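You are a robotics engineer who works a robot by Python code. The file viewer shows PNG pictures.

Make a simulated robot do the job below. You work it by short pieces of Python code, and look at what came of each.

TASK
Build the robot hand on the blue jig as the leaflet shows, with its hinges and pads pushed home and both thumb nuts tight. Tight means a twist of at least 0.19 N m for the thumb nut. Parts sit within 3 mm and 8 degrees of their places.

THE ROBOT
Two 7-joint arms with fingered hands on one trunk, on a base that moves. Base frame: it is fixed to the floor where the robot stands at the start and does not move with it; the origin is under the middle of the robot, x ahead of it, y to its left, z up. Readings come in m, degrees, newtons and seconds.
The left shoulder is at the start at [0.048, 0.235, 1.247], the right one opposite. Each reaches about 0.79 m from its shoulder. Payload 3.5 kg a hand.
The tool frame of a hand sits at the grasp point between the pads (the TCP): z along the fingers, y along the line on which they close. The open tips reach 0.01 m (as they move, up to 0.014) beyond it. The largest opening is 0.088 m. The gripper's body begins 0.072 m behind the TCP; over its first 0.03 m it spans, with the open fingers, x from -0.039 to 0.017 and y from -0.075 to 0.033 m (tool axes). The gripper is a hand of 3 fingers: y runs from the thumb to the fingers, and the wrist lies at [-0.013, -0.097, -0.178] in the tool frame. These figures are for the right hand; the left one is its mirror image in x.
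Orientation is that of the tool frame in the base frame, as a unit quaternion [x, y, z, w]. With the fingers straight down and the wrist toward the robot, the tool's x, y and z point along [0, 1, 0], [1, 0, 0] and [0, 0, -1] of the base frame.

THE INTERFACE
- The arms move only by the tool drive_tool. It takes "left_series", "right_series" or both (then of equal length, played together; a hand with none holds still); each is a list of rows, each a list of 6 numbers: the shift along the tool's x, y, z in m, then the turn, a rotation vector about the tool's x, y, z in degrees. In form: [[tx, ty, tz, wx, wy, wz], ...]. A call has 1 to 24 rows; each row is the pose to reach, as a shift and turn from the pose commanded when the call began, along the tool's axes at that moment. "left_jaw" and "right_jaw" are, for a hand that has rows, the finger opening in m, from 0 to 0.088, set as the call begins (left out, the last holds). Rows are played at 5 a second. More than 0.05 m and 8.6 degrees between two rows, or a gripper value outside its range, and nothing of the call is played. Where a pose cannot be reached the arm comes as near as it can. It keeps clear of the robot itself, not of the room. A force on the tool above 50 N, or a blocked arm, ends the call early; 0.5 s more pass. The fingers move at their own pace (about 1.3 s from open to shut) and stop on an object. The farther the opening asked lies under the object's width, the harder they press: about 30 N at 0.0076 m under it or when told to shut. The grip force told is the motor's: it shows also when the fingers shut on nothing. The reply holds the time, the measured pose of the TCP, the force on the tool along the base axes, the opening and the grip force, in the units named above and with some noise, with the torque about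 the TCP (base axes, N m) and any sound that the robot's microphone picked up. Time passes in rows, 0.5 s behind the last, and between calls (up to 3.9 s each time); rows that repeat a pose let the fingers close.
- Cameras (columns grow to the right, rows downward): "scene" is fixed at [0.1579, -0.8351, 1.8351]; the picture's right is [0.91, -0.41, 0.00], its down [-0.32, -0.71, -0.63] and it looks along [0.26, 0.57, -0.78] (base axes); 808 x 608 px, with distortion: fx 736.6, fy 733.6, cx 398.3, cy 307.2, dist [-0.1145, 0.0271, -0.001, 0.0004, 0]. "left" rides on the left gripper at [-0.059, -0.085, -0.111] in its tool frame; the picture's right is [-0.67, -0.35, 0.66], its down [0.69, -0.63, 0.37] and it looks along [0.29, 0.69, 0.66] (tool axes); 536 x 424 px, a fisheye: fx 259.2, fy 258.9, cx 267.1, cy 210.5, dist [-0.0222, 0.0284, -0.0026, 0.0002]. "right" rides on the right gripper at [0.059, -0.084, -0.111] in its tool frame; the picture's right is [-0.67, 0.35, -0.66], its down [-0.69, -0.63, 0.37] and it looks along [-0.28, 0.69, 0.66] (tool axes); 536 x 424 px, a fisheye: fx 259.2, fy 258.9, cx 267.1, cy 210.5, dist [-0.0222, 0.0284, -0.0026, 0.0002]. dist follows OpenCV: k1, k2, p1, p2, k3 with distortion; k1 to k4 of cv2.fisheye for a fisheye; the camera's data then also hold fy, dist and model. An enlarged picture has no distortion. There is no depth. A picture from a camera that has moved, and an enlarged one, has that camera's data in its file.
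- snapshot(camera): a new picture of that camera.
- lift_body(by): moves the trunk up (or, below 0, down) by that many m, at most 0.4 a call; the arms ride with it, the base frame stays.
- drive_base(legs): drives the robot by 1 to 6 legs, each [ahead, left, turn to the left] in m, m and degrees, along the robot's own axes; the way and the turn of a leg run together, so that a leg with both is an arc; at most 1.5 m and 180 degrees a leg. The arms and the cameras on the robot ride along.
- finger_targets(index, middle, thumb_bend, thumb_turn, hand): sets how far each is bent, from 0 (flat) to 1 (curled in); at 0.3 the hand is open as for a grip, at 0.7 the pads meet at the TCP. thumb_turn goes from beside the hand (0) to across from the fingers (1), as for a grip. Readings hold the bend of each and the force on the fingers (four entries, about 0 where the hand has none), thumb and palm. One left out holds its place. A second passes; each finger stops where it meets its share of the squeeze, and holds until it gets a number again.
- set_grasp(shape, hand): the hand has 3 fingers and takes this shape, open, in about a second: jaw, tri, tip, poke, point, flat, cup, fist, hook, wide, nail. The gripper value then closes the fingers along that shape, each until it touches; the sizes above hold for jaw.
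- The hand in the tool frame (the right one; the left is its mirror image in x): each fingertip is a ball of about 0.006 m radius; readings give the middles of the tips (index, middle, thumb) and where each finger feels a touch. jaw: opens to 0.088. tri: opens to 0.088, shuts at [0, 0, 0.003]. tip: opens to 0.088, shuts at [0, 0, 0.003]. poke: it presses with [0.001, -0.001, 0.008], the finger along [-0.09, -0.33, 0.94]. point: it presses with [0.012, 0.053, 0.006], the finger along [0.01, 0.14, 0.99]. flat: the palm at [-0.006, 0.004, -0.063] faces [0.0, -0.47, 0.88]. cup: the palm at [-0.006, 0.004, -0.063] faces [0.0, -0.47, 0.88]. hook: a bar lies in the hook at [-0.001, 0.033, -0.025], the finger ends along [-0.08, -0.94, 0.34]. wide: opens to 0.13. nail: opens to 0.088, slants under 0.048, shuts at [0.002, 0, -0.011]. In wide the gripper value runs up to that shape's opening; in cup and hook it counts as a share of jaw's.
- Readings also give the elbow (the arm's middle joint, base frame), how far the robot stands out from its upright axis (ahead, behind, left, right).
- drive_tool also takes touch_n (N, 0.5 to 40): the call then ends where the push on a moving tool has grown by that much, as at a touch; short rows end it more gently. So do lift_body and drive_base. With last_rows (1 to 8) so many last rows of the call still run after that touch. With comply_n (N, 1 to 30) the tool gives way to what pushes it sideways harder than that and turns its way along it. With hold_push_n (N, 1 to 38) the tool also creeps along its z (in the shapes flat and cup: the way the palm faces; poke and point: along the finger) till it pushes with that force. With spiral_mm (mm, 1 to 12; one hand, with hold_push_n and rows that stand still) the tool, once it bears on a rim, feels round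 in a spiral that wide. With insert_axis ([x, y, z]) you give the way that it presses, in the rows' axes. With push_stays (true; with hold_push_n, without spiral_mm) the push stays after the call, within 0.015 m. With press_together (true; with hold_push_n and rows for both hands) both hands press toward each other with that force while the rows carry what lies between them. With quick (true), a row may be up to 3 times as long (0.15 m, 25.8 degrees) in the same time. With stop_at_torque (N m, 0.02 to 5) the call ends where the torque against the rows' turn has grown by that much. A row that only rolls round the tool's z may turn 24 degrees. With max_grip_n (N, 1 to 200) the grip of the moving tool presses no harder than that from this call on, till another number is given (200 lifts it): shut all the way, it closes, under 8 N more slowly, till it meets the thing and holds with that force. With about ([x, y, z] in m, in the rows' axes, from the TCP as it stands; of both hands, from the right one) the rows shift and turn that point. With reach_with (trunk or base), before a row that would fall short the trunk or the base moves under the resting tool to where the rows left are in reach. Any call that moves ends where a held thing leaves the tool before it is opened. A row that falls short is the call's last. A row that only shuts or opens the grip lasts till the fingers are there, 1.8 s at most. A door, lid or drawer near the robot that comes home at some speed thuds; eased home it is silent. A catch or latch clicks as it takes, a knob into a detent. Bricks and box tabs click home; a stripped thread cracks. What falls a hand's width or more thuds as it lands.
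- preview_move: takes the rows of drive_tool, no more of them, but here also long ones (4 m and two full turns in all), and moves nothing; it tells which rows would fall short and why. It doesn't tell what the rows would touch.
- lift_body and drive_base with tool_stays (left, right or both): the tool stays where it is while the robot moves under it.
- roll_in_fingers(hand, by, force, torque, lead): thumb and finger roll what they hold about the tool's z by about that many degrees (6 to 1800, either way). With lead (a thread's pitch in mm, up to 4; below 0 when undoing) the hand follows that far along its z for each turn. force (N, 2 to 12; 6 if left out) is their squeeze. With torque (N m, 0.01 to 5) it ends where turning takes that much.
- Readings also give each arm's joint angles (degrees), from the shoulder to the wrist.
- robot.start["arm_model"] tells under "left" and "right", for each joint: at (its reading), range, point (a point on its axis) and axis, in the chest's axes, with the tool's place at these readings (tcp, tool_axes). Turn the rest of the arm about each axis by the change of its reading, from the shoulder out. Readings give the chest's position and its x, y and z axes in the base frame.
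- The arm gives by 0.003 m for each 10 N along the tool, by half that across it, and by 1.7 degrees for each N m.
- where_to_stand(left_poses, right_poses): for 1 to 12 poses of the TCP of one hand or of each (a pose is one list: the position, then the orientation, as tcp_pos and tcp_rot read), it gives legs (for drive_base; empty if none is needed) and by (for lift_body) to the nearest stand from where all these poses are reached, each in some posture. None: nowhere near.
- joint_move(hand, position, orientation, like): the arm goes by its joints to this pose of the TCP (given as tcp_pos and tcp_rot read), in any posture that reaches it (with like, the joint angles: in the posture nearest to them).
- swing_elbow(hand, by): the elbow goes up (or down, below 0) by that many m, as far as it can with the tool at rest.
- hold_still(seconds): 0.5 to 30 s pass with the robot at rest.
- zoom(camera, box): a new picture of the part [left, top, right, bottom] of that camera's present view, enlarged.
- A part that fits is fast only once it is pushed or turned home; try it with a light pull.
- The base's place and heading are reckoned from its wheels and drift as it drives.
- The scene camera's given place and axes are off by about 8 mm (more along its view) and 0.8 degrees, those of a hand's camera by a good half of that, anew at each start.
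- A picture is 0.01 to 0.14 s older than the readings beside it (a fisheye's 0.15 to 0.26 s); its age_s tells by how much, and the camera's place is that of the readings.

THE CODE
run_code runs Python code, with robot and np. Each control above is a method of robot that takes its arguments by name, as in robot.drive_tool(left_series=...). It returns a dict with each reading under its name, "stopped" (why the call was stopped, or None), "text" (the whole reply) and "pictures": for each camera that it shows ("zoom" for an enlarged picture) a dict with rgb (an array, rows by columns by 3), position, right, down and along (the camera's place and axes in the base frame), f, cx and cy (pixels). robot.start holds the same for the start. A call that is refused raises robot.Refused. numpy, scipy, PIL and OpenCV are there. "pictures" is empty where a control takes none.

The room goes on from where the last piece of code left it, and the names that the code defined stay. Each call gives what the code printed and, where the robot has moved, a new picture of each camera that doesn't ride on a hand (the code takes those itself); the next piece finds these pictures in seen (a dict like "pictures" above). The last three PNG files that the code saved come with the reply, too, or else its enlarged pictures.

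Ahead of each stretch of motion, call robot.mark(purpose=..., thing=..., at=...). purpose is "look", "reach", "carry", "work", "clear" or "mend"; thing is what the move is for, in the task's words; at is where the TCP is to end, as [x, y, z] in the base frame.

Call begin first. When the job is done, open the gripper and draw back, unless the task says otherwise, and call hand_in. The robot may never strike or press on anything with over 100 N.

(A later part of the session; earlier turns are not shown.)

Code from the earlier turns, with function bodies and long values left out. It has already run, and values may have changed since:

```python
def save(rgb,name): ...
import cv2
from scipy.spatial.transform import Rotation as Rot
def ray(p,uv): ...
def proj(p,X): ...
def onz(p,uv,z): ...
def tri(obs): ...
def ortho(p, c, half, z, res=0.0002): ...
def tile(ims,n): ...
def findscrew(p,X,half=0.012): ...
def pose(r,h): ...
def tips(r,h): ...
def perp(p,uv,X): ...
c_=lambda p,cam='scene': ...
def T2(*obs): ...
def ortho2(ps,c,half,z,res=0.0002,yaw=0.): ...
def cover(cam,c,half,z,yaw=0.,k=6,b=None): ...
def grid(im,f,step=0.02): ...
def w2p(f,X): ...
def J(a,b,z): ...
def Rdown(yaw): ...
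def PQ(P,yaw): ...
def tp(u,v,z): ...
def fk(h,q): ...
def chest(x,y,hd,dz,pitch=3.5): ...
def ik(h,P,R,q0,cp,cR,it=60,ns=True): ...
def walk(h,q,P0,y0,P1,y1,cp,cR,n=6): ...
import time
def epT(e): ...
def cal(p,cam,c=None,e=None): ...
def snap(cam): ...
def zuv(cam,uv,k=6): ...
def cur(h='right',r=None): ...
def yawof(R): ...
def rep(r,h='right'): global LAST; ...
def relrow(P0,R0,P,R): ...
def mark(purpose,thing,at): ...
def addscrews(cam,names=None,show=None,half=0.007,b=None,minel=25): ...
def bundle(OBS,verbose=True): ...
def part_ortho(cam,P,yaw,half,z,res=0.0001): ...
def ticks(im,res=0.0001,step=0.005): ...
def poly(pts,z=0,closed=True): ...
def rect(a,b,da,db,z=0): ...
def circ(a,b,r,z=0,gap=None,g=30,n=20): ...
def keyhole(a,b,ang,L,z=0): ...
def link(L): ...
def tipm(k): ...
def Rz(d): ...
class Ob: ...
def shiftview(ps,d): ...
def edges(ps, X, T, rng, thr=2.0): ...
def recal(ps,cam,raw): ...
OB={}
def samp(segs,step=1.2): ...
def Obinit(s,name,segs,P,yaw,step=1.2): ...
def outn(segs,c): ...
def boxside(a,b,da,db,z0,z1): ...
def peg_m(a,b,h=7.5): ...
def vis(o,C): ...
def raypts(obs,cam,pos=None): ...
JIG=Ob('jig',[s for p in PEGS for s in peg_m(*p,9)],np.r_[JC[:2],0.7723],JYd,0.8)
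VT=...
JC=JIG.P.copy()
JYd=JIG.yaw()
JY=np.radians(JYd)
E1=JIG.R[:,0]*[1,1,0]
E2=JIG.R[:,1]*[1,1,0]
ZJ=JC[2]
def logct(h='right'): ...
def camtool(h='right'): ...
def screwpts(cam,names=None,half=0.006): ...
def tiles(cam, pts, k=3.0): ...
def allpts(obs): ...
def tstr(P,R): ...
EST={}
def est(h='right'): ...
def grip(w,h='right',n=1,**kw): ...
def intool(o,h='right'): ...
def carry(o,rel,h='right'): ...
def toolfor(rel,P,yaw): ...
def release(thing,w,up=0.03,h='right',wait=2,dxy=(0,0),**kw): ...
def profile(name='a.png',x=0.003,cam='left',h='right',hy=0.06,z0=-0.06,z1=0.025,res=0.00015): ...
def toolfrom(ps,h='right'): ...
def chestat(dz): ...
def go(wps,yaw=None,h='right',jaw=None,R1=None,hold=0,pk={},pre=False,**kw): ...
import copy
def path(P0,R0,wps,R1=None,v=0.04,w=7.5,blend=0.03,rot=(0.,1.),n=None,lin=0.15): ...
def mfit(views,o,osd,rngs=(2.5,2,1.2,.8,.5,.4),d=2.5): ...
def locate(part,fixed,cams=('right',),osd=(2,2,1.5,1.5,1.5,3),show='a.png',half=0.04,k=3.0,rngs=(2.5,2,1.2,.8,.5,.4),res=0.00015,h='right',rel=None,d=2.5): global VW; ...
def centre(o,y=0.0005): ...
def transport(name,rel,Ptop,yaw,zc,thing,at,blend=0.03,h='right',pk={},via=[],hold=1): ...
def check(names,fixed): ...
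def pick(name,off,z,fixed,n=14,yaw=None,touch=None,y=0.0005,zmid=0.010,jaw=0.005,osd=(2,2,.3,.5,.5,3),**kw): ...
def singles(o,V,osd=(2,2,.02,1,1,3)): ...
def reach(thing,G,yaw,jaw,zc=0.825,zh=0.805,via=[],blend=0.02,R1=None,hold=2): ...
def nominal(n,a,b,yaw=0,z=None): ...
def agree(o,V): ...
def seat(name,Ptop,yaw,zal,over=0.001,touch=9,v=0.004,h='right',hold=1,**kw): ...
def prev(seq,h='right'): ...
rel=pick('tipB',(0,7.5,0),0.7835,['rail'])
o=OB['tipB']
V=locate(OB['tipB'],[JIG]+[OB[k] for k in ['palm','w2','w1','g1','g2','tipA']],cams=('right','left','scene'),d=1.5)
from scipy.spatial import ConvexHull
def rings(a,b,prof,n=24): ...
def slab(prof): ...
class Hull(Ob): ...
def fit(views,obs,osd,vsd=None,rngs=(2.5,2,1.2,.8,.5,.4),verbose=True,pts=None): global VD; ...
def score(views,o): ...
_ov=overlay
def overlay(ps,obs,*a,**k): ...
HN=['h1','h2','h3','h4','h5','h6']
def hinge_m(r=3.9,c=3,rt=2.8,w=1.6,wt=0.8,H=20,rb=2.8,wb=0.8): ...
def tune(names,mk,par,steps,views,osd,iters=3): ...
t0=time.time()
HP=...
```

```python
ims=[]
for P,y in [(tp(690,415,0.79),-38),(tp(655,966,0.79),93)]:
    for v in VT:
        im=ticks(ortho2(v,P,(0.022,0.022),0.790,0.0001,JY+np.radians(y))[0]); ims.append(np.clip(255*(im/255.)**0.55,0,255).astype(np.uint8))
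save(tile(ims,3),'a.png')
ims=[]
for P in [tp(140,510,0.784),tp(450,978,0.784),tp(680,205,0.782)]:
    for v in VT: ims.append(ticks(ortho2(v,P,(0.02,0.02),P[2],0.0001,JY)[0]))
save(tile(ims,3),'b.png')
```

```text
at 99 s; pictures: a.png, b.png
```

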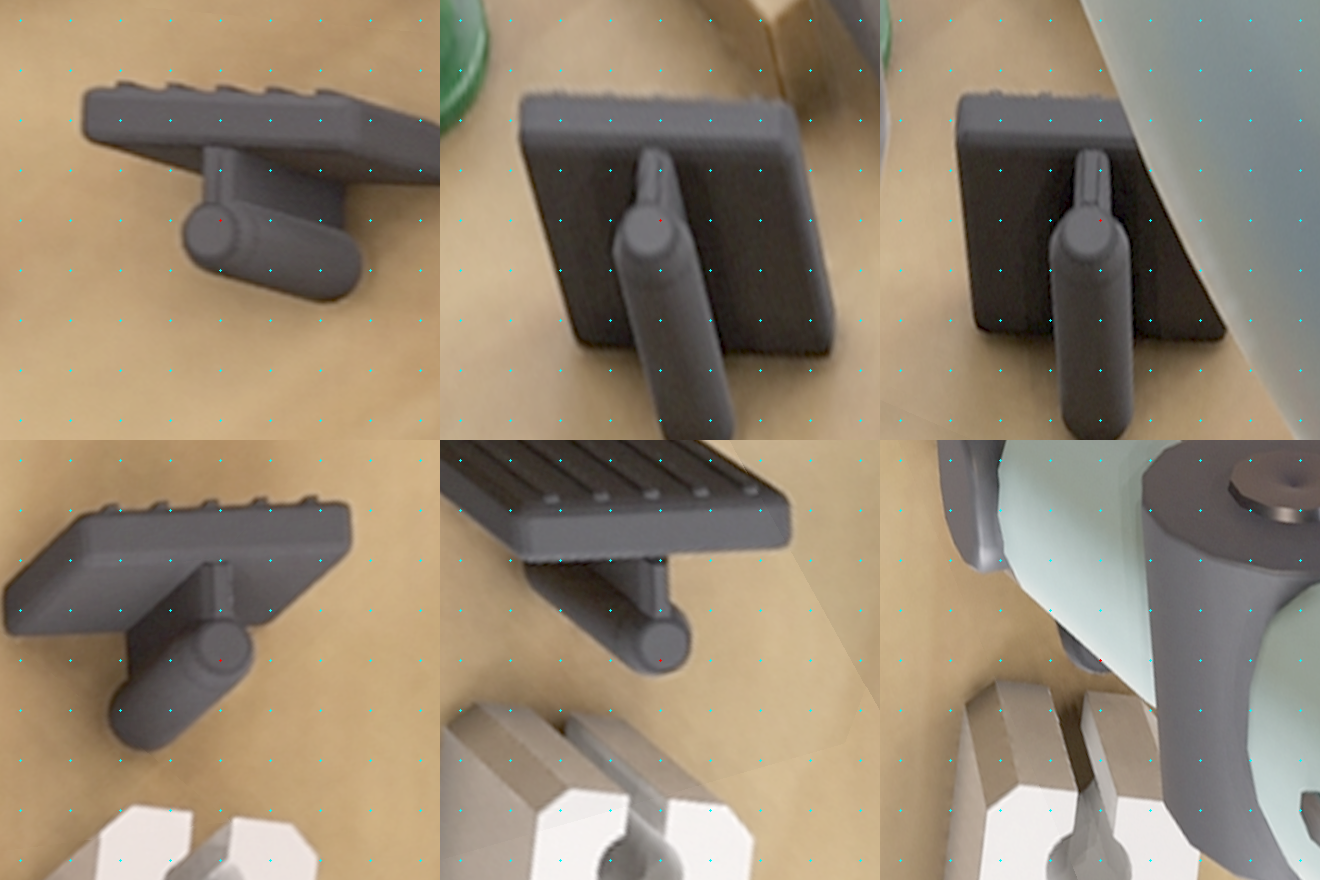

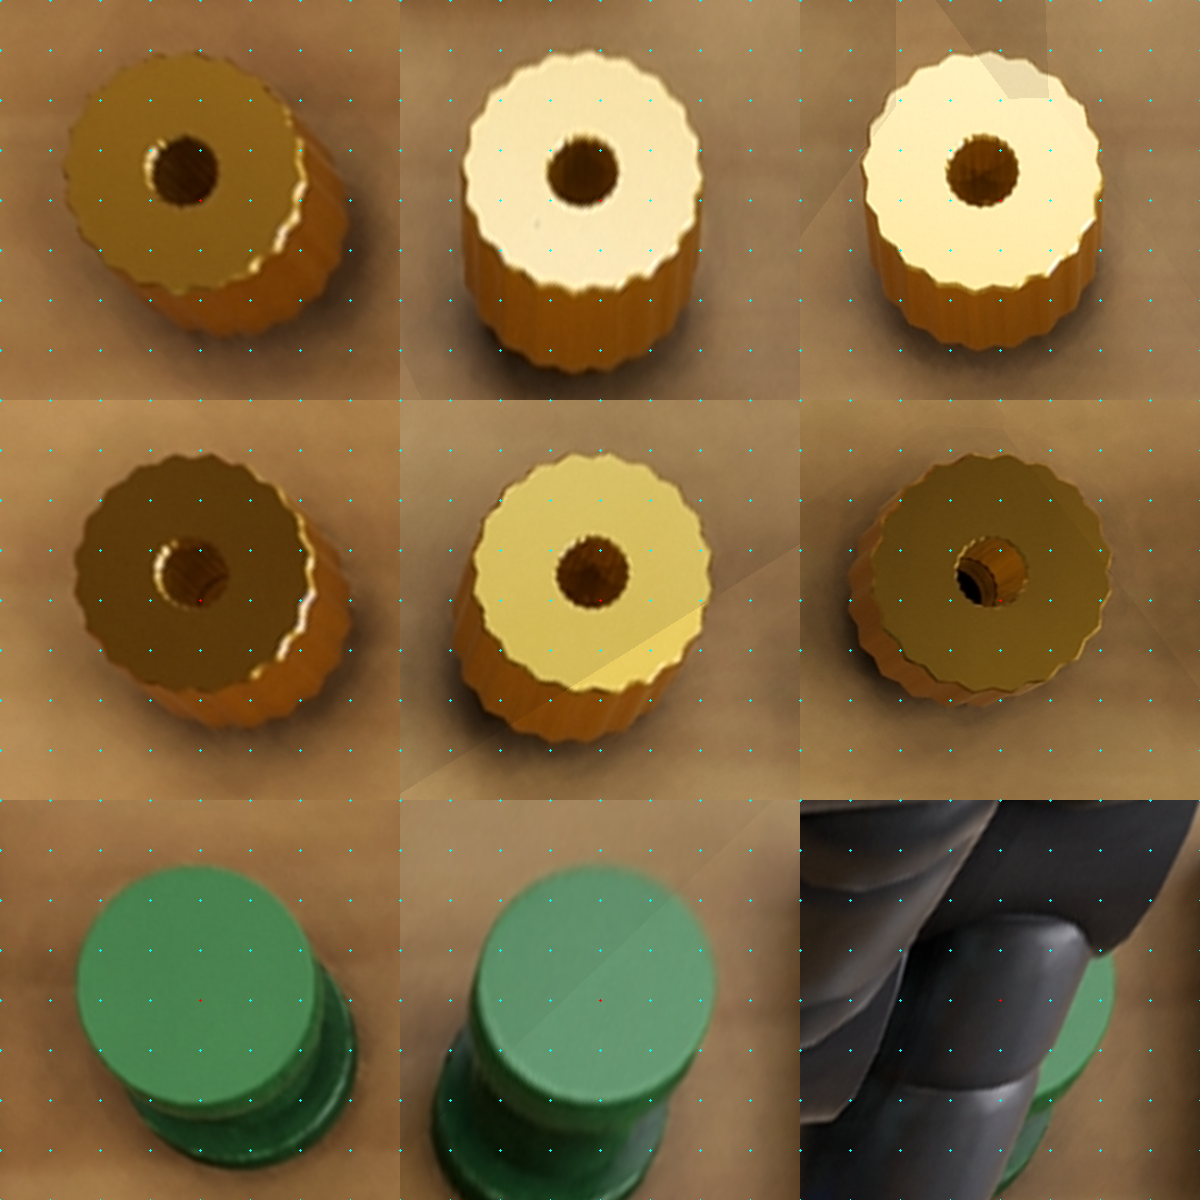

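```python
def pad_m(a0=8.3,a1=14.1,L=13.6,H=20.2,c=0.8):
    pf=[(0,2.8),(-2,3.9),(2-H,3.9),(-H,2.5)]
    return [rings(0,0,pf),slab([(0,a0+c,a1-c,c-L,L-c),(-c,a0,a1,-L,L),(c-H,a0,a1,-L,L),(-H,a0+c,a1-c,c-L,L-c)]),slab([(0,0,9,-.8,.8),(-2,0,9,-1.7,1.7),(2-H,0,9,-1.7,1.7),(-H,0,9,-.5,.5)])]
OB['p1']=Hull('p1',pad_m(),tp(690,415,0.79)+Rz(JYd-38)@[-0.0015,0.001,0],JYd-39.5); OB['p2']=Hull('p2',pad_m(),tp(655,966,0.79)+Rz(JYd+93)@[0.0012,0,0],JYd+96)
nut_p=[rings(0,0,[(0,11.75),(-9,11.75)],36)]; nut_s=circ(0,0,3.6,n=16)+circ(0,0,11.75,n=36)
OB['n1']=Hull('n1',nut_p,tp(140,510,0.784)+Rz(JYd)@[0.003,0.0017,0],0,nut_s,1.2); OB['n2']=Hull('n2',nut_p,tp(450,978,0.784)+Rz(JYd)@[0.0028,0.0008,0],0,nut_s,1.2)
OB['sp']=Hull('sp',[rings(0,0,[(0,11.9),(-2,11.9)],36),rings(0,0,[(-10,11.9),(-12,11.9)],36)],tp(680,205,0.782)+Rz(JYd)@[0.0015,0.0003,0],0,circ(0,0,11.9,n=36),1.2)
fit(VT[:2],[OB[n] for n in ['p1','p2']],[[2,2,1,.01,.01,4]]*2)
fit(VT[:2],[OB[n] for n in ['n1','n2','sp']],[[2,2,1,.01,.01,.01]]*3)
save(tile([overlay(v,[OB[n]],OB[n].P,0.026,0.782,res=0.00016) for v in VT[:2] for n in ['p1','p2','n1','n2','sp']],5),'a.png')
TRAY=['h1','h2','h3','h4','h5','h6','p1','p2','n1','n2','sp','rail']
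o=OB['h2']; G=np.r_[o.w((1,2,0))[:2],0.789]
r=reach('hinge',G,o.yaw(),0.020,zc=0.82,zh=0.807)
V=locate(None,[OB[k] for k in TRAY]); print(r['right_fingertips'])
nominal('tipB',-41.8,-82); check(['tipB','tipA'],['palm','w2','w1','g1','g2']); save(snap('right')['rgb'],'b.png')
```

```text
p1: P=[ 0.6272 -0.2991  0.79  ] yaw=-28.39 up=[-0.  0.  1.] jig(a,b,yaw)=(106.00,-314.49,-41.12) sd [0.11 0.08 0.13 0.01 0.01 0.35] in [73, 87] / 123
p2: P=[ 0.4911 -0.3207  0.7901] yaw=108.06 up=[-0.  0.  1.] jig(a,b,yaw)=(-31.54,-305.58,95.32) sd [0.1  0.07 0.17 0.01 0.01 0.49] in [65, 64] / 118
n1: P=[ 0.5767 -0.1693  0.784 ] yaw=-0.00 up=[-0.  0.  1.] jig(a,b,yaw)=(85.38,-176.81,-12.73) sd [0.16 0.09 0.2  0.01 0.01 0.01] in [66, 90] / 116
n2: P=[ 0.4794 -0.2716  0.7842] yaw=-0.00 up=[-0.  0.  1.] jig(a,b,yaw)=(-32.14,-255.10,-12.73) sd [0.1  0.07 0.16 0.01 0.01 0.01] in [81, 94] / 117
sp: P=[ 0.6795 -0.286   0.7821] yaw=-0.00 up=[ 0. -0.  1.] jig(a,b,yaw)=(159.92,-313.22,-12.73) sd [0.1  0.06 0.11 0.01 0.01 0.01] in [98, 97] / 104
t=101.1 P=[ 0.5394 -0.2049  0.8061] yaw=18.73 z=[-0.002 -0.003 -1.   ] F=[-0.8, 0.0, 0.3] T=[0.01, -0.01, -0.02] w=0.018 g=0.0 q=[23.3, 64.4, -50.3, 122.4, 38.0, -69.0, 83.1] stop=None
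  > right joints allow a turn about the tool's z of: [100.0, -40.0]
 view 0 [-1.16  0.52  1.48  0.13  0.07 -0.  ] in 786 screws 6 / 6
tool P=[ 0.54   -0.2046  0.8076] yaw=18.76 z=[-0.002  0.    -1.   ]
[[0.0049, 0.0153, 0.005], [-0.0101, 0.0158, 0.0042], [0.0001, -0.0163, 0.0028]]
tipB: P=[ 0.4319 -0.1047  0.7909] yaw=13.86 up=[0.002 0.003 1.   ] jig(a,b,yaw)=(-41.67,-81.81,1.13) sd [0.05 0.07 0.07 0.23 0.43 0.19] in [162, 158] / 167
tipA: P=[ 0.514  -0.0864  0.7909] yaw=12.38 up=[-0.003  0.007  1.   ] jig(a,b,yaw)=(42.40,-82.06,-0.35) sd [0.25 0.44 0.32 0.31 0.47 0.34] in [6, 126] / 167
 view 0 [-0.05 -0.01  0.09 -0.    0.   -0.  ] in 1277 screws 13 / 15
 view 1 [ 0.56  0.05 -0.28 -0.11 -0.03  0.01] in 1344 screws 9 / 11
at 101 s; pictures: scene, a.png, b.png
```

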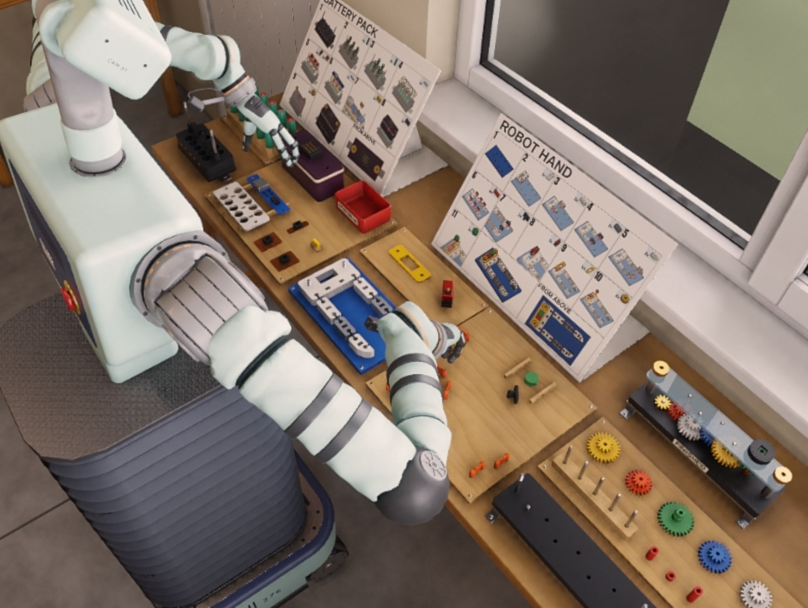

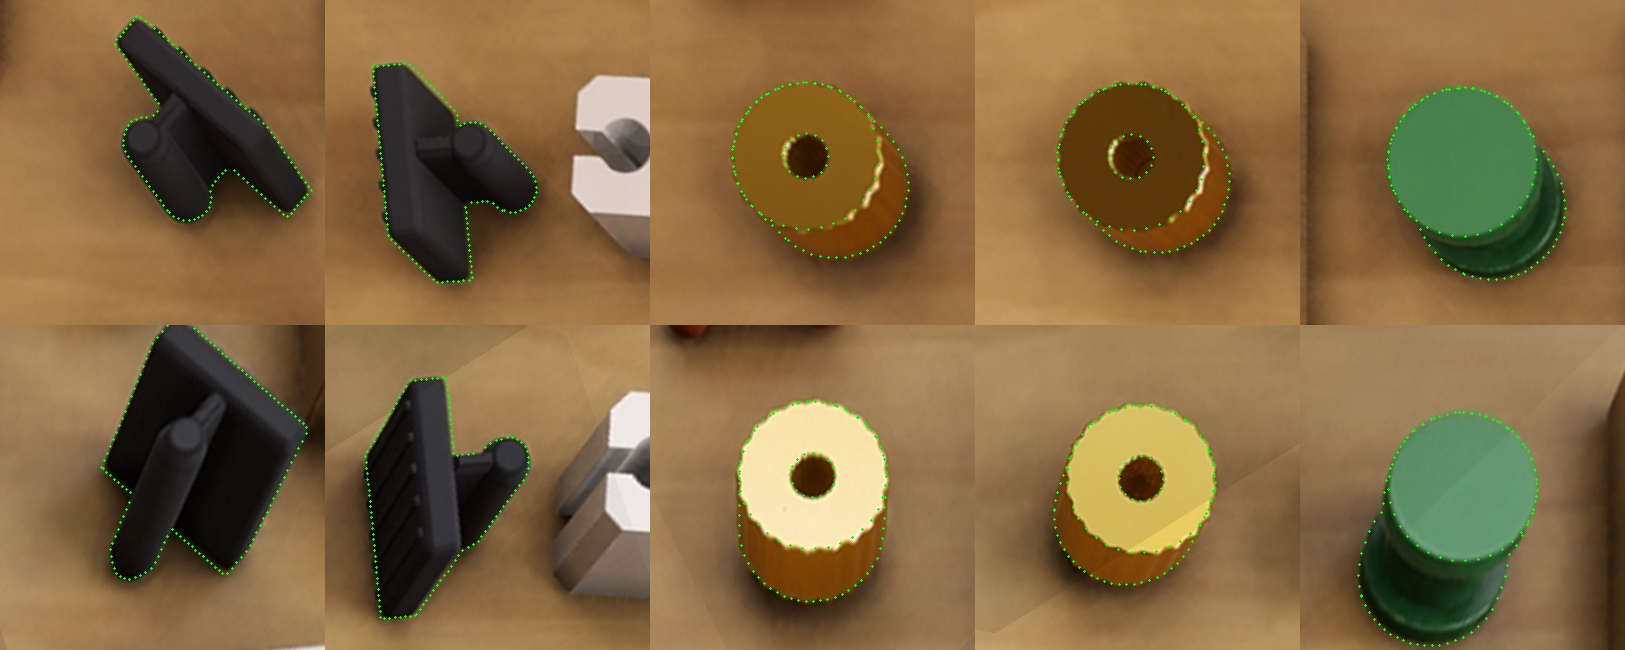

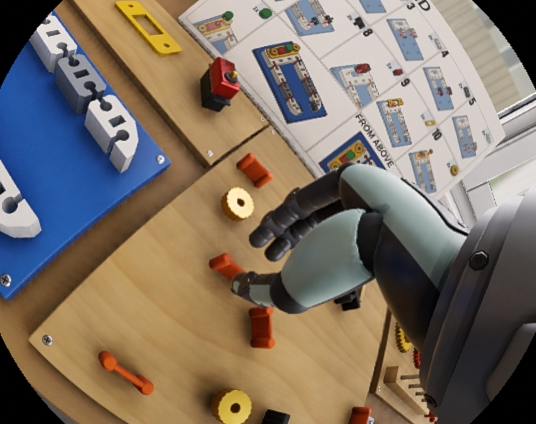

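```python
o=OB['h2']; G=np.r_[o.w((0.7,2,0))[:2],0.7882]
r=go([G+[0,0,0.009],G],o.yaw(),pk=dict(v=0.007,blend=0.004),hold=2)
V=locate(None,[OB[k] for k in TRAY]); print(intool(o)[0]*1000, r['right_fingertips'])
P,R=est(); b=cal(snap('right'),'right'); save(zuv('right',proj(b,P)[0],4)['rgb'],'a.png'); profile('b.png',hy=0.04,z0=-0.03)
```

```text
t=102.4 P=[ 0.5395 -0.2057  0.787 ] yaw=18.73 z=[-0.002 -0.003 -1.   ] F=[0.0, 0.8, -0.7] T=[0.0, 0.01, -0.02] w=0.0181 g=0.0 q=[23.2, 62.9, -52.5, 119.9, 34.5, -66.9, 83.6] stop=None
  > right joints allow a turn about the tool's z of: [110.0, -40.0]
 view 0 [-1.65  0.62  0.76  0.03 -0.02 -0.11] in 747 screws 6 / 6
tool P=[ 0.5378 -0.2039  0.7883] yaw=18.74 z=[-0.    -0.001 -1.   ]
[-2.5123  0.8546 -1.7237] [[0.0049, 0.0153, 0.005], [-0.0101, 0.0158, 0.0042], [0.0001, -0.0163, 0.0028]]
at 102 s; pictures: scene, a.png, b.png
```

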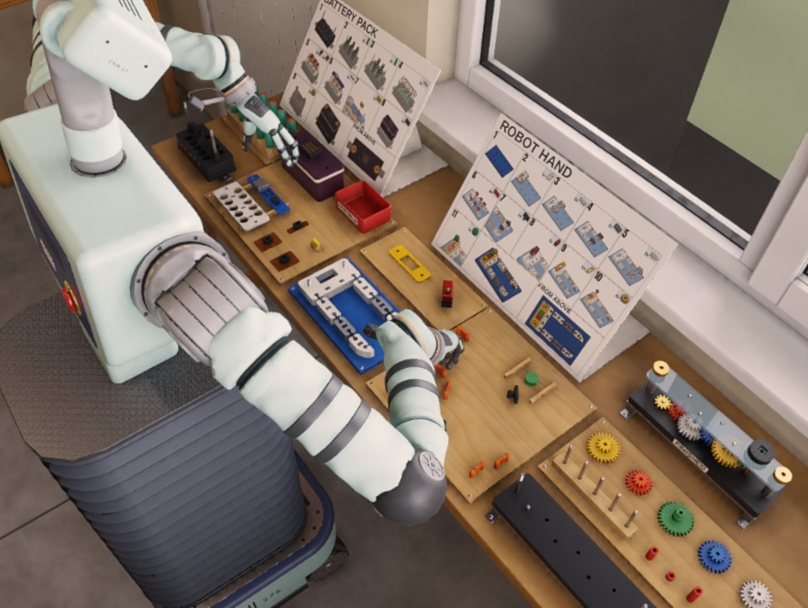

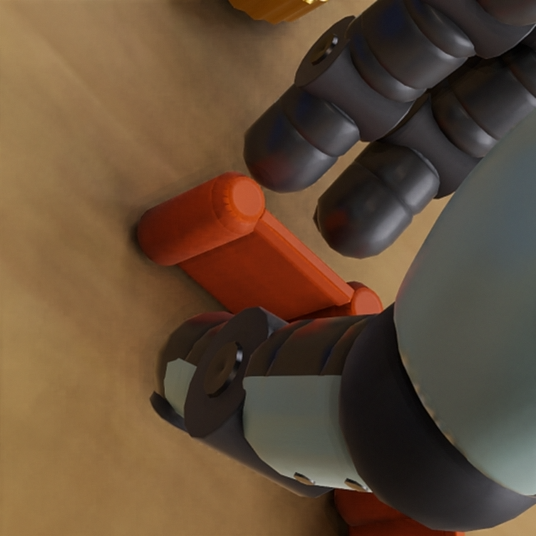

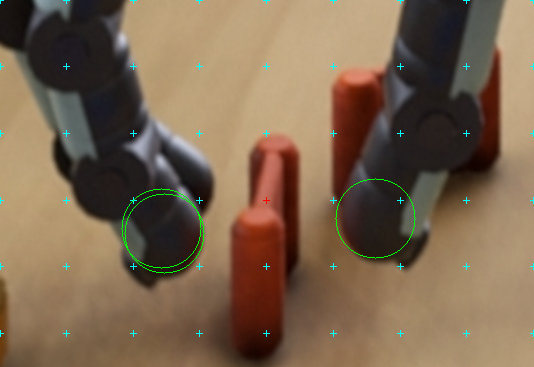

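```python
def closeon(o,want,n=7,jaw=0.0,dz=0):
    P,R=est(); d=intool(o)[0]-np.array(want)*0.001; d[2]=dz; row=[float(v) for v in d]+[0,0,0]
    r=rep(robot.drive_tool(right_series=[row,row,row],right_jaw=jaw,max_grip_n=n)); EST['right']=(P+R@d,R)
    print('  tips',r['right_fingertips'],'ff',r['right_finger forces'],'touch',r.get('right_touch')); return r
r=closeon(o,(-2,-0.5,0))
V=locate(o,[OB[k] for k in TRAY if k!='h2'],cams=('right','left'),osd=(1.5,1.5,.5,4,4,4),half=0.03,d=1.5); rel=intool(o); print(rel)
```

```text
t=103.5 P=[ 0.5403 -0.2033  0.7874] yaw=18.73 z=[-0.002 -0.003 -1.   ] F=[-1.1, 0.4, 0.1] T=[0.0, 0.03, 0.02] w=0.0 g=6.8 q=[23.3, 62.8, -52.5, 119.7, 34.6, -66.8, 83.4] stop=None
  > right joints allow a turn about the tool's z of: [110.0, -40.0]
  tips [[0.0047, 0.0036, 0.0038], [-0.0088, 0.0047, 0.0033], [-0.0004, -0.0101, 0.0031]] ff [3.0, 1.5, 0.0, 0.1, 4.6, 0.1] touch [[0.008, -0.0013, 0.0043], [-0.0111, 0.0011, 0.0045], [0.0, -0.0042, 0.0024]]
 view 0 [-1.1   0.66  1.35  0.12 -0.1   0.13] in 695 screws 6 / 6
 view 1 [ 0.58  0.33 -0.33 -0.14 -0.06 -0.04] in 502 screws 9 / 11
tool P=[ 0.5395 -0.2031  0.7878] yaw=18.73 z=[-0.    -0.001 -1.   ]
h2: P=[ 0.5378 -0.2068  0.7899] yaw=18.51 up=[-0.004 -0.015  1.   ] jig(a,b,yaw)=(39.08,-204.75,5.78) sd [0.18 0.17 0.17 0.69 0.77 0.47] in [43, 54] / 88
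(array([-0.0029, -0.0029, -0.002 ]), array([[-0.0039,  0.9999, -0.0135],
       [ 1.    ,  0.0038, -0.0087],
       [-0.0087, -0.0135, -0.9999]]))
at 103 s; pictures: scene, a.png
```

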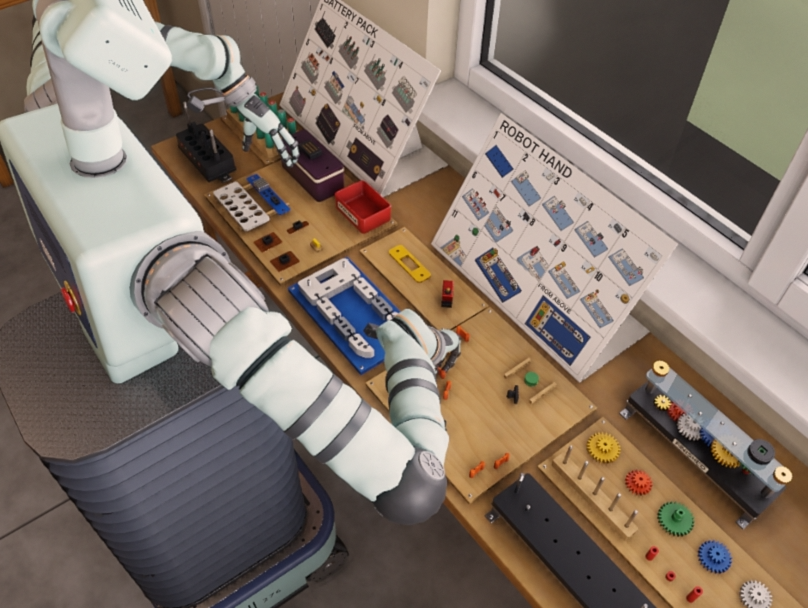

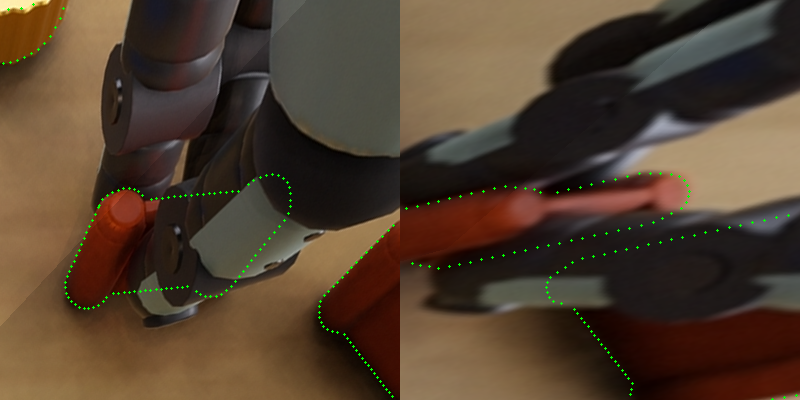

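```python
BUILT=['palm','w1','w2','g1','g2','tipA','tipB']
def hinge_site(k):
    A,pa,B,pb={'F1':('palm',(-20,-42,0),'w1',(0,18,0)),'F2':('w1',(0,-18,0),'g2',(0,13,0)),'F3':('g2',(0,-13,0),'tipA',(0,14,0)),
               'N1':('palm',(-20,42,0),'w2',(0,18,0)),'N2':('w2',(0,-18,0),'g1',(0,13,0)),'N3':('g1',(0,-13,0),'tipB',(0,14,0))}[k]
    p,q=OB[A].w(pa),OB[B].w(pb); d=p-q; y=np.degrees(np.arctan2(d[1],d[0]))-90; m=(p+q)/2
    print(k,'a,b',((m-JC)@E1*1000).round(2),((m-JC)@E2*1000).round(2),'yaw',round(y-JYd,2),'len',(np.linalg.norm(d)*1000).round(2)); return m,y
for k in ['F1','F2','F3','N1','N2','N3']: hinge_site(k)
def transport(name,rel,Ptop,yaw,zc,thing,at,blend=0.02,h='right',pk={},via=[],hold=2,**kw):
    Pt,Rt=toolfor(rel,Ptop,yaw); P0,R0=est(h); mark('carry',thing,at)
    r=go([np.r_[P0[:2],zc]]+via+[np.r_[Pt[:2],zc],Pt],R1=Rt,h=h,hold=hold,pk=dict(dict(rot=(0.2,0.85),blend=blend),**pk),**kw); carry(OB[name],rel,h); return r
m,y=hinge_site('F1'); TRAY.remove('h2')
r=transport('h2',rel,np.r_[m[:2],0.816],y,0.83,'hinge',np.r_[m[:2],0.802],max_grip_n=11); print(r['right_fingertips'],r['right_finger forces'])
V=locate(o,[OB[k] for k in BUILT],cams=('right','left','scene'),rel=rel,osd=(1.5,1.5,1,4,4,4),half=0.03,d=1.5,res=0.00012); print(intool(o)); agree(o,V)
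```

```text
F1 a,b 41.68 48.79 yaw -0.47 len 21.53
F2 a,b 41.92 -9.07 yaw 0.32 len 22.18
F3 a,b 42.14 -57.11 yaw 1.86 len 21.92
N1 a,b -41.86 48.95 yaw 1.98 len 21.49
N2 a,b -41.5 -8.78 yaw 0.13 len 21.98
N3 a,b -41.7 -56.79 yaw -1.28 len 22.05
F1 a,b 41.68 48.79 yaw -0.47 len 21.53
t=106.3 P=[0.485  0.0441 0.8128] yaw=12.84 z=[-0.006 -0.021 -1.   ] F=[0.0, -0.4, 0.2] T=[0.0, 0.01, -0.01] w=0.0 g=7.9 q=[38.8, 16.4, -61.1, 105.4, 39.8, -114.6, 109.6] stop=None
  > right joints allow a turn about the tool's z of: [40.0, -310.0]
[[0.0044, 0.0016, 0.0029], [-0.009, 0.0061, 0.0023], [0.0013, -0.0077, 0.0021]] [6.7, 3.4, 0.1, 0.1, 8.3, 0.1]
 view 0 [-1.69  0.06  0.17  0.02 -0.02 -0.09] in 1118 screws 6 / 9
 view 1 [-1.28  0.1   0.67 -0.07 -0.12 -0.09] in 1078 screws 8 / 10
 view 2 [-0.05  0.02  0.04 -0.    0.   -0.  ] in 511 screws 12 / 14
tool P=[0.4859 0.0445 0.8132] yaw=12.85 z=[-0.004 -0.02  -1.   ]
h2: P=[0.4835 0.0421 0.8165] yaw=17.02 up=[0.071 0.047 0.996] jig(a,b,yaw)=(41.04,50.00,4.29) sd [0.13 0.15 0.19 0.78 0.61 0.53] in [40, 46, 27] / 102
(array([-0.0018, -0.0029, -0.0032]), array([[ 0.0739,  0.9972,  0.0108],
       [ 0.9947, -0.0745,  0.0708],
       [ 0.0714,  0.0055, -0.9974]]))
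per view da,db,score [[0.06, -0.01, 37.54], [-0.13, 0.06, 51.67], [0.28, 0.54, 36.74]]
at 106 s; pictures: scene, a.png
```

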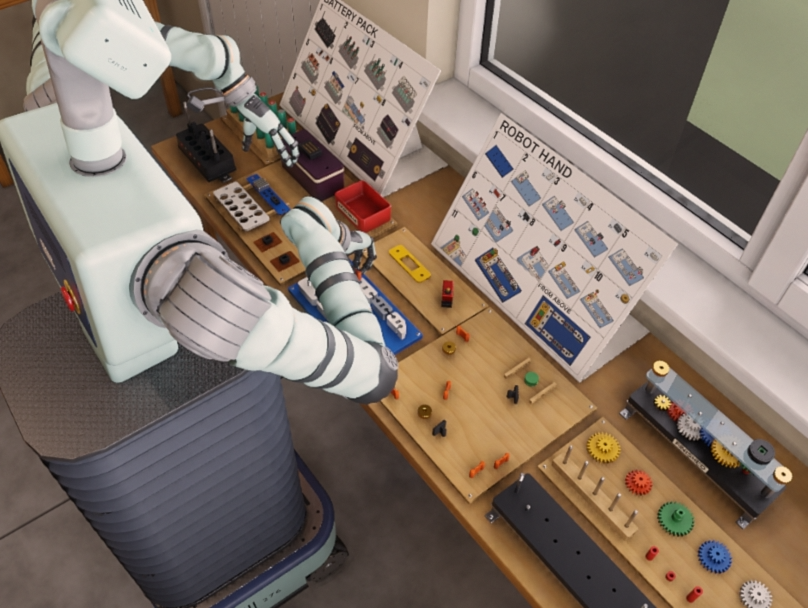

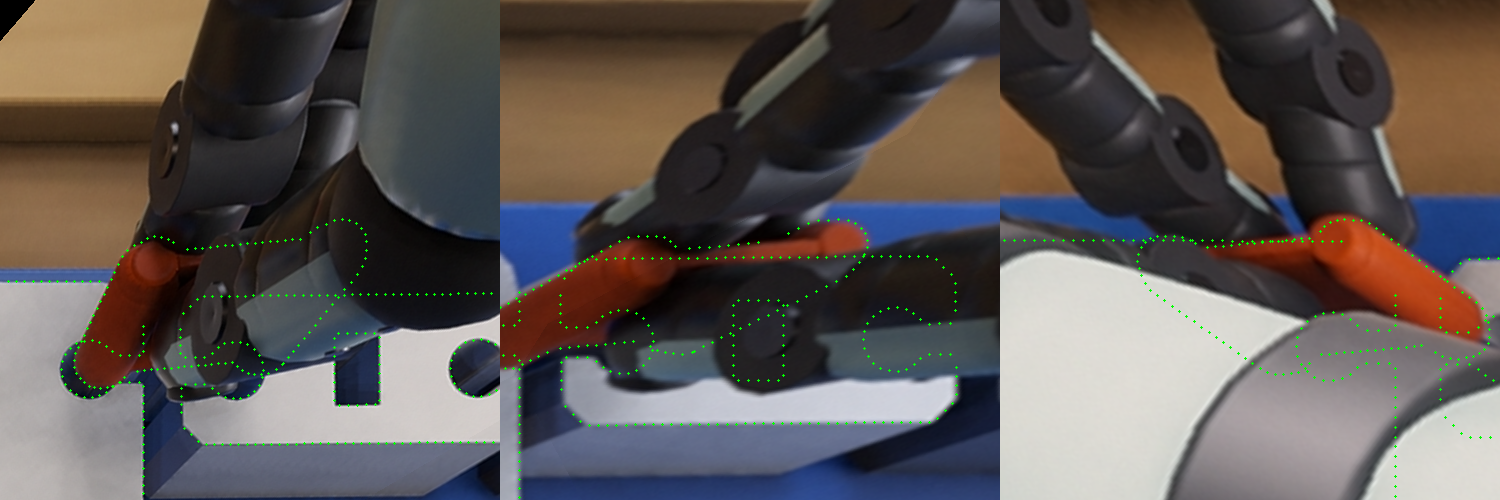

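```python
r=rep(robot.hold_still(seconds=0.5)); print(r['right_fingertips'],r['right_finger forces'],r['right_touch'])
V=locate(o,[OB[k] for k in BUILT],cams=('right','left','scene'),osd=(1.5,1.5,1,4,4,4),half=0.03,d=1,res=0.00012,k=4); print(intool(o)); agree(o,V)
def rawview(cam,X,obs,k=8,V=None,cams=('right','left','scene')):
    b=cal(snap(cam),cam); z=cal(zuv(cam,proj(b,X)[0],k),cam); v=(V or VW)[cams.index(cam)][0]
    z.update({q:v[q] for q in ['position','right','down','along']}); im=z['rgb'].copy()
    for o in obs:
        o.look(z['position'])
        for u,w in proj(z,(o.P+o.X@o.R.T)[vis(o,z['position'])]): cv2.circle(im,(int(round(u)),int(round(w))),1,(0,255,0),-1)
    return im
save(tile([rawview('right',o.P-[0,0,0.01],[o],5),rawview('left',o.P-[0,0,0.01],[o],12),rawview('scene',o.P-[0,0,0.01],[o],12)],3),'a.png')
```

```text
t=106.8 P=[0.4851 0.0439 0.8129] yaw=12.84 z=[-0.006 -0.021 -1.   ] F=[1.0, -0.7, -0.2] T=[0.03, 0.02, 0.0] w=0.0 g=7.8 q=[38.8, 16.5, -61.1, 105.5, 39.8, -114.5, 109.6] stop=None
[[0.0049, 0.0033, 0.0034], [-0.009, 0.0061, 0.0023], [0.0013, -0.0077, 0.0021]] [6.8, 3.5, 0.0, 0.0, 8.4, 0.1] [[0.0071, 0.0003, 0.0036], [-0.0113, 0.0016, 0.0026], [0.0005, -0.0038, 0.0026]]
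 view 0 [-1.3   0.48  0.69  0.07  0.07 -0.07] in 1063 screws 6 / 9
 view 1 [-1.32  0.48  0.46 -0.11 -0.12 -0.08] in 1108 screws 7 / 11
 view 2 [-0.05  0.    0.06 -0.    0.   -0.  ] in 521 screws 12 / 14
tool P=[0.4862 0.0449 0.8137] yaw=12.88 z=[-0.006 -0.019 -1.   ]
h2: P=[0.484  0.0433 0.8165] yaw=17.49 up=[0.042 0.069 0.997] jig(a,b,yaw)=(41.82,50.99,4.76) sd [0.12 0.12 0.16 0.68 0.52 0.5 ] in [51, 56, 41] / 102
(array([-0.0011, -0.0025, -0.0028]), array([[ 0.0812,  0.9959,  0.0406],
       [ 0.9955, -0.083 ,  0.0461],
       [ 0.0493,  0.0367, -0.9981]]))
per view da,db,score [[0.0, -0.01, 47.96], [-0.04, 0.03, 53.25], [0.03, -0.05, 37.17]]
at 107 s; pictures: scene
```

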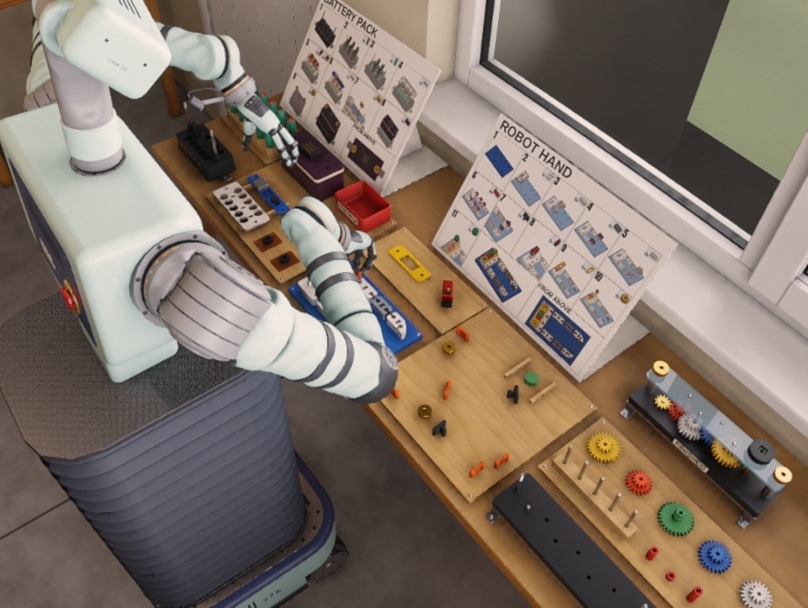

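View /workdir/runs/start0/a.png

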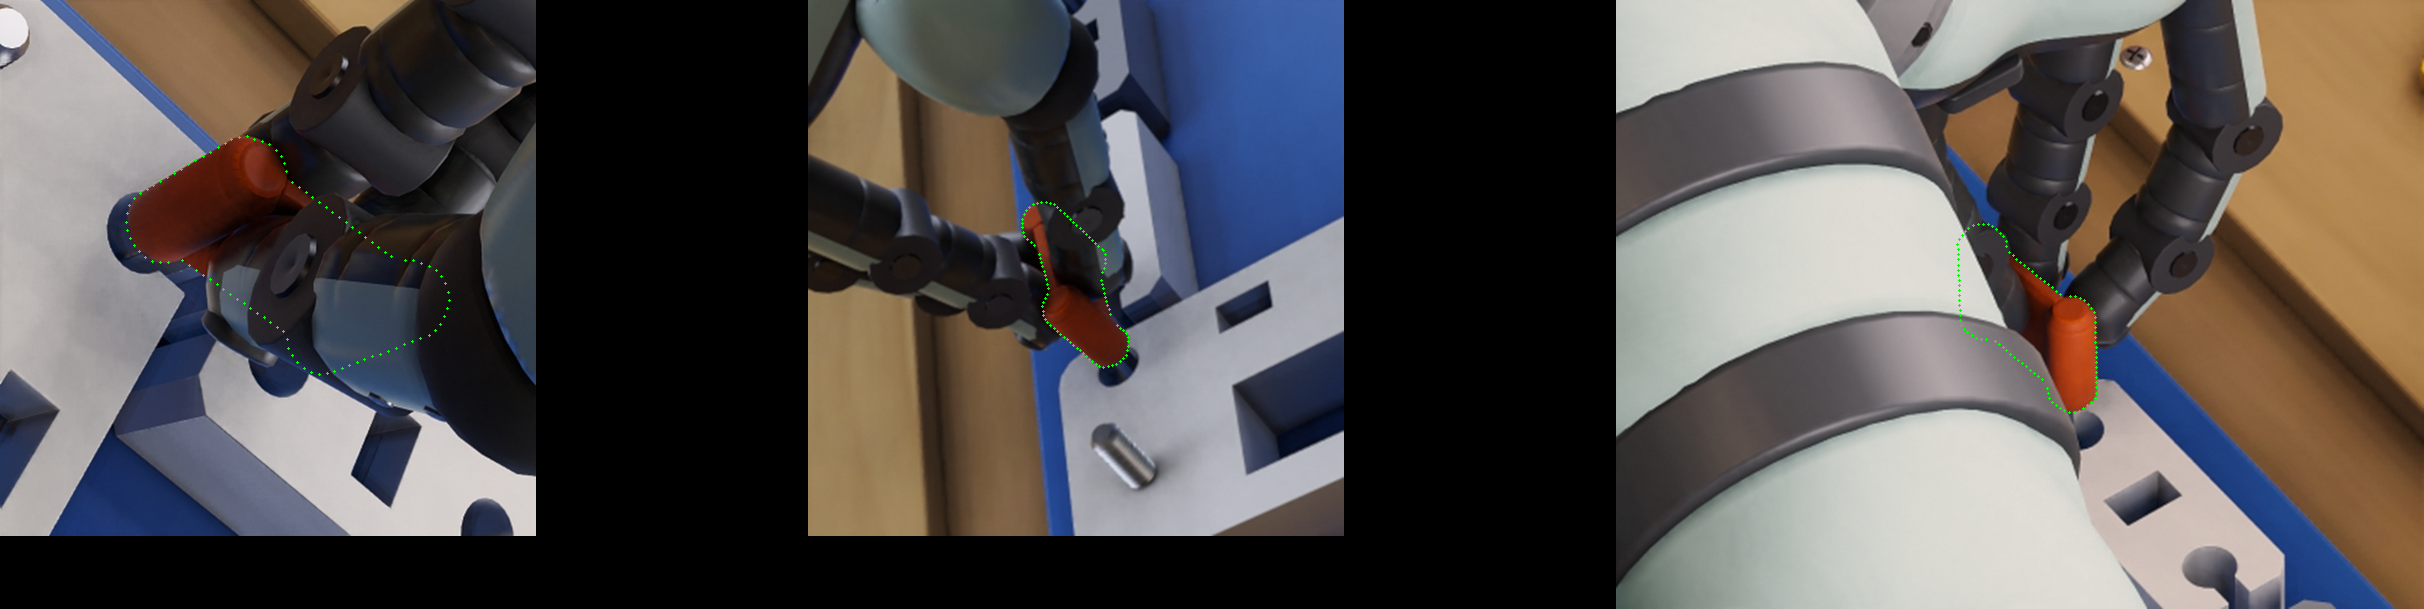

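```python
def seat(name,Ptop,yaw,zal,over=0.001,touch=9,v=0.004,h='right',hold=1,**kw):
    rel=intool(OB[name],h); Pt,Rt=toolfor(rel,Ptop,yaw); P0,R0=est(h)
    Pa=Pt+[0,0,zal-Ptop[2]]; Pe=Pt-[0,0,over]; rows=[]; rv=Rot.from_matrix(R0.T@Rt).as_rotvec()
    na=max(2,int(np.ceil(np.linalg.norm(Pa-P0)/0.004)),int(np.ceil(np.degrees(np.linalg.norm(rv))/3)))
    for t in np.arange(1,na+1)/na: rows.append(relrow(P0,R0,P0+(Pa-P0)*np.array([min(1,1.5*t)]*2+[t]),R0@Rot.from_rotvec(rv*min(1,1.5*t)).as_matrix()))
    n=int(np.ceil((Pa[2]-Pe[2])/v))
    for t in np.arange(1,n+1)/n: rows.append(relrow(P0,R0,Pa+(Pe-Pa)*t,Rt))
    rows+=[rows[-1]]*hold
    r=robot.drive_tool(**{h+'_series':rows},touch_n=touch,**kw); EST[h]=None; rep(r,h); carry(OB[name],rel,h); print('planned tool',Pt,'ff',r[h+'_finger forces'],r.get(h+'_mean force')); return r
rel=intool(o)
r=seat('h2',np.r_[m[:2],0.8038],y,0.8135,over=0,touch=4,v=0.003,hold=2)
V=locate(o,[OB[k] for k in BUILT],cams=('right','left','scene'),rel=rel,osd=(1.5,1.5,1.5,4,4,4),half=0.03,d=1,res=0.00012,k=4); print(intool(o)); agree(o,V)
```

```text
t=109.1 P=[0.4861 0.0421 0.7988] yaw=7.42 z=[ 0.041  0.047 -0.998] F=[0.9, 0.0, 1.2] T=[0.02, 0.03, 0.02] w=0.0 g=7.7 q=[36.0, 16.6, -62.5, 105.1, 32.2, -111.5, 115.0] stop=None
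  > right joints allow a turn about the tool's z of: [40.0, -90.0]
planned tool [0.4869 0.0426 0.8012] ff [6.8, 3.6, 0.0, 0.1, 9.9, 0.0] [0.0, -0.3, 0.41]
 view 0 [ 0.05  0.76 -0.04  0.09 -0.07  0.01] in 977 screws 6 / 7
 view 1 [-1.35  0.36  0.59 -0.09 -0.11 -0.08] in 915 screws 8 / 10
 view 2 [-0.04  0.03 -0.01 -0.   -0.   -0.  ] in 446 screws 12 / 14
tool P=[0.4869 0.042  0.8015] yaw=7.36 z=[ 0.041  0.049 -0.998]
h2: P=[0.4846 0.0408 0.8041] yaw=10.99 up=[0.018 0.018 1.   ] jig(a,b,yaw)=(41.85,48.51,-1.74) sd [0.11 0.14 0.16 0.77 0.61 0.47] in [36, 37, 46] / 101
(array([-0.0007, -0.0023, -0.0028]), array([[ 0.0604,  0.9964,  0.0591],
       [ 0.9956, -0.0643,  0.0676],
       [ 0.0712,  0.0547, -0.996 ]]))
per view da,db,score [[-0.01, -0.07, 32.38], [0.01, 0.03, 35.03], [-0.02, 0.01, 45.39]]
at 109 s; pictures: scene, a.png
```

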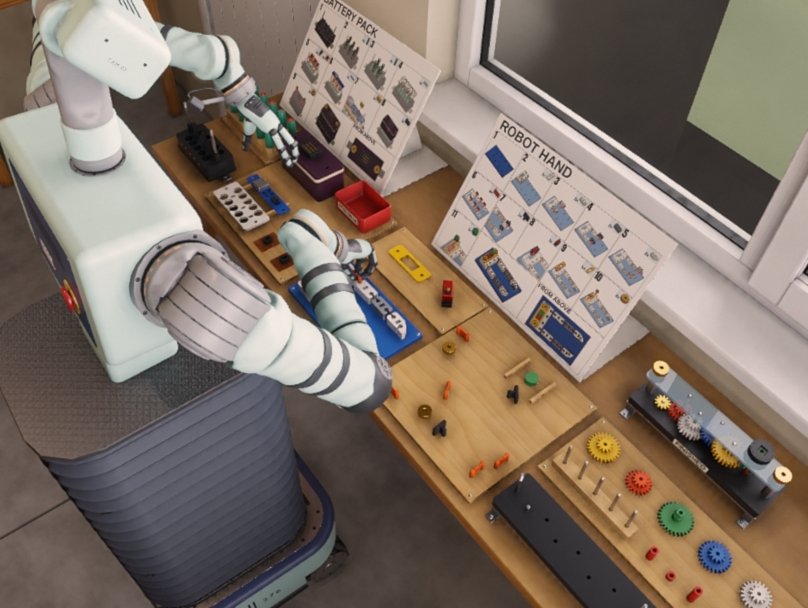

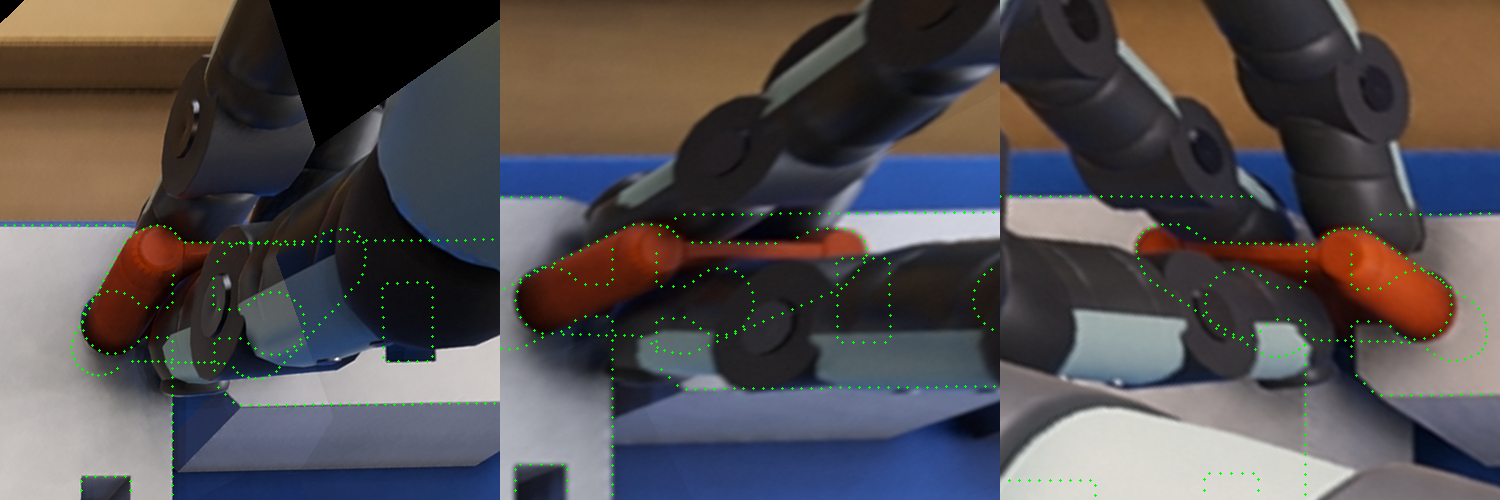

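```python
P0,R0=est(); mark('clear','hinge',P0+[0,0,0.016])
r=release('hinge',0.014,0.015,wait=2)
V=locate(None,[OB[k] for k in BUILT],cams=('right','left','scene'),k=4)
def hdepth(o,V,m,y,zs=np.arange(0.792,0.806,0.001)):
    o.R=Rz(y); sc=[]
    for z in zs:
        c=copy.copy(o); c.P=np.r_[m[:2],z]; fit(V,[c],[(.4,.4,.7,1.5,1.5,1.5)],rngs=(1,.6,.4),verbose=False); sc.append((score(V,c),c))
    c=max(sc,key=lambda t:t[0])[1]; o.P,o.R=c.P,c.R; fit(V,[o],[(.4,.4,.7,1.5,1.5,1.5)],rngs=(.6,.4)); print('stands over the links by',round((o.P[2]-ZJ-0.0182)*1000,1),'mm')
hdepth(o,V,m,y)
save(tile([rawview('right',o.P,[o],5),rawview('left',o.P,[o],12)],2),'c.png'); print(r['right_fingertips'])
```

```text
t=111.2 P=[0.4856 0.0411 0.8154] yaw=7.42 z=[ 0.041  0.047 -0.998] F=[0.5, 1.1, -0.7] T=[-0.02, -0.03, 0.01] w=0.0166 g=0.1 q=[36.5, 16.5, -61.2, 107.4, 34.8, -115.1, 115.6] stop=None
  > right joints allow a turn about the tool's z of: [40.0, -90.0]
 view 0 [-1.81  1.29  0.56  0.11 -0.13 -0.  ] in 1110 screws 6 / 8
 view 1 [-0.9   0.17  0.69 -0.1  -0.07 -0.09] in 1046 screws 7 / 10
 view 2 [-0.06 -0.01  0.05 -0.   -0.    0.  ] in 528 screws 12 / 14
tool P=[0.4863 0.0423 0.8159] yaw=7.35 z=[ 0.041  0.05  -0.998]
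h2: P=[0.4847 0.0411 0.7928] yaw=12.20 up=[-0.013 -0.007  1.   ] jig(a,b,yaw)=(42.00,48.68,-0.54) sd [0.14 0.17 0.23 0.82 0.82 0.51] in [33, 23, 30] / 100
stands over the links by 1.8 mm
[[0.0056, 0.0138, 0.0037], [-0.0092, 0.0126, 0.0027], [0.0004, -0.0144, 0.0019]]
at 111 s; pictures: scene, c.png
```

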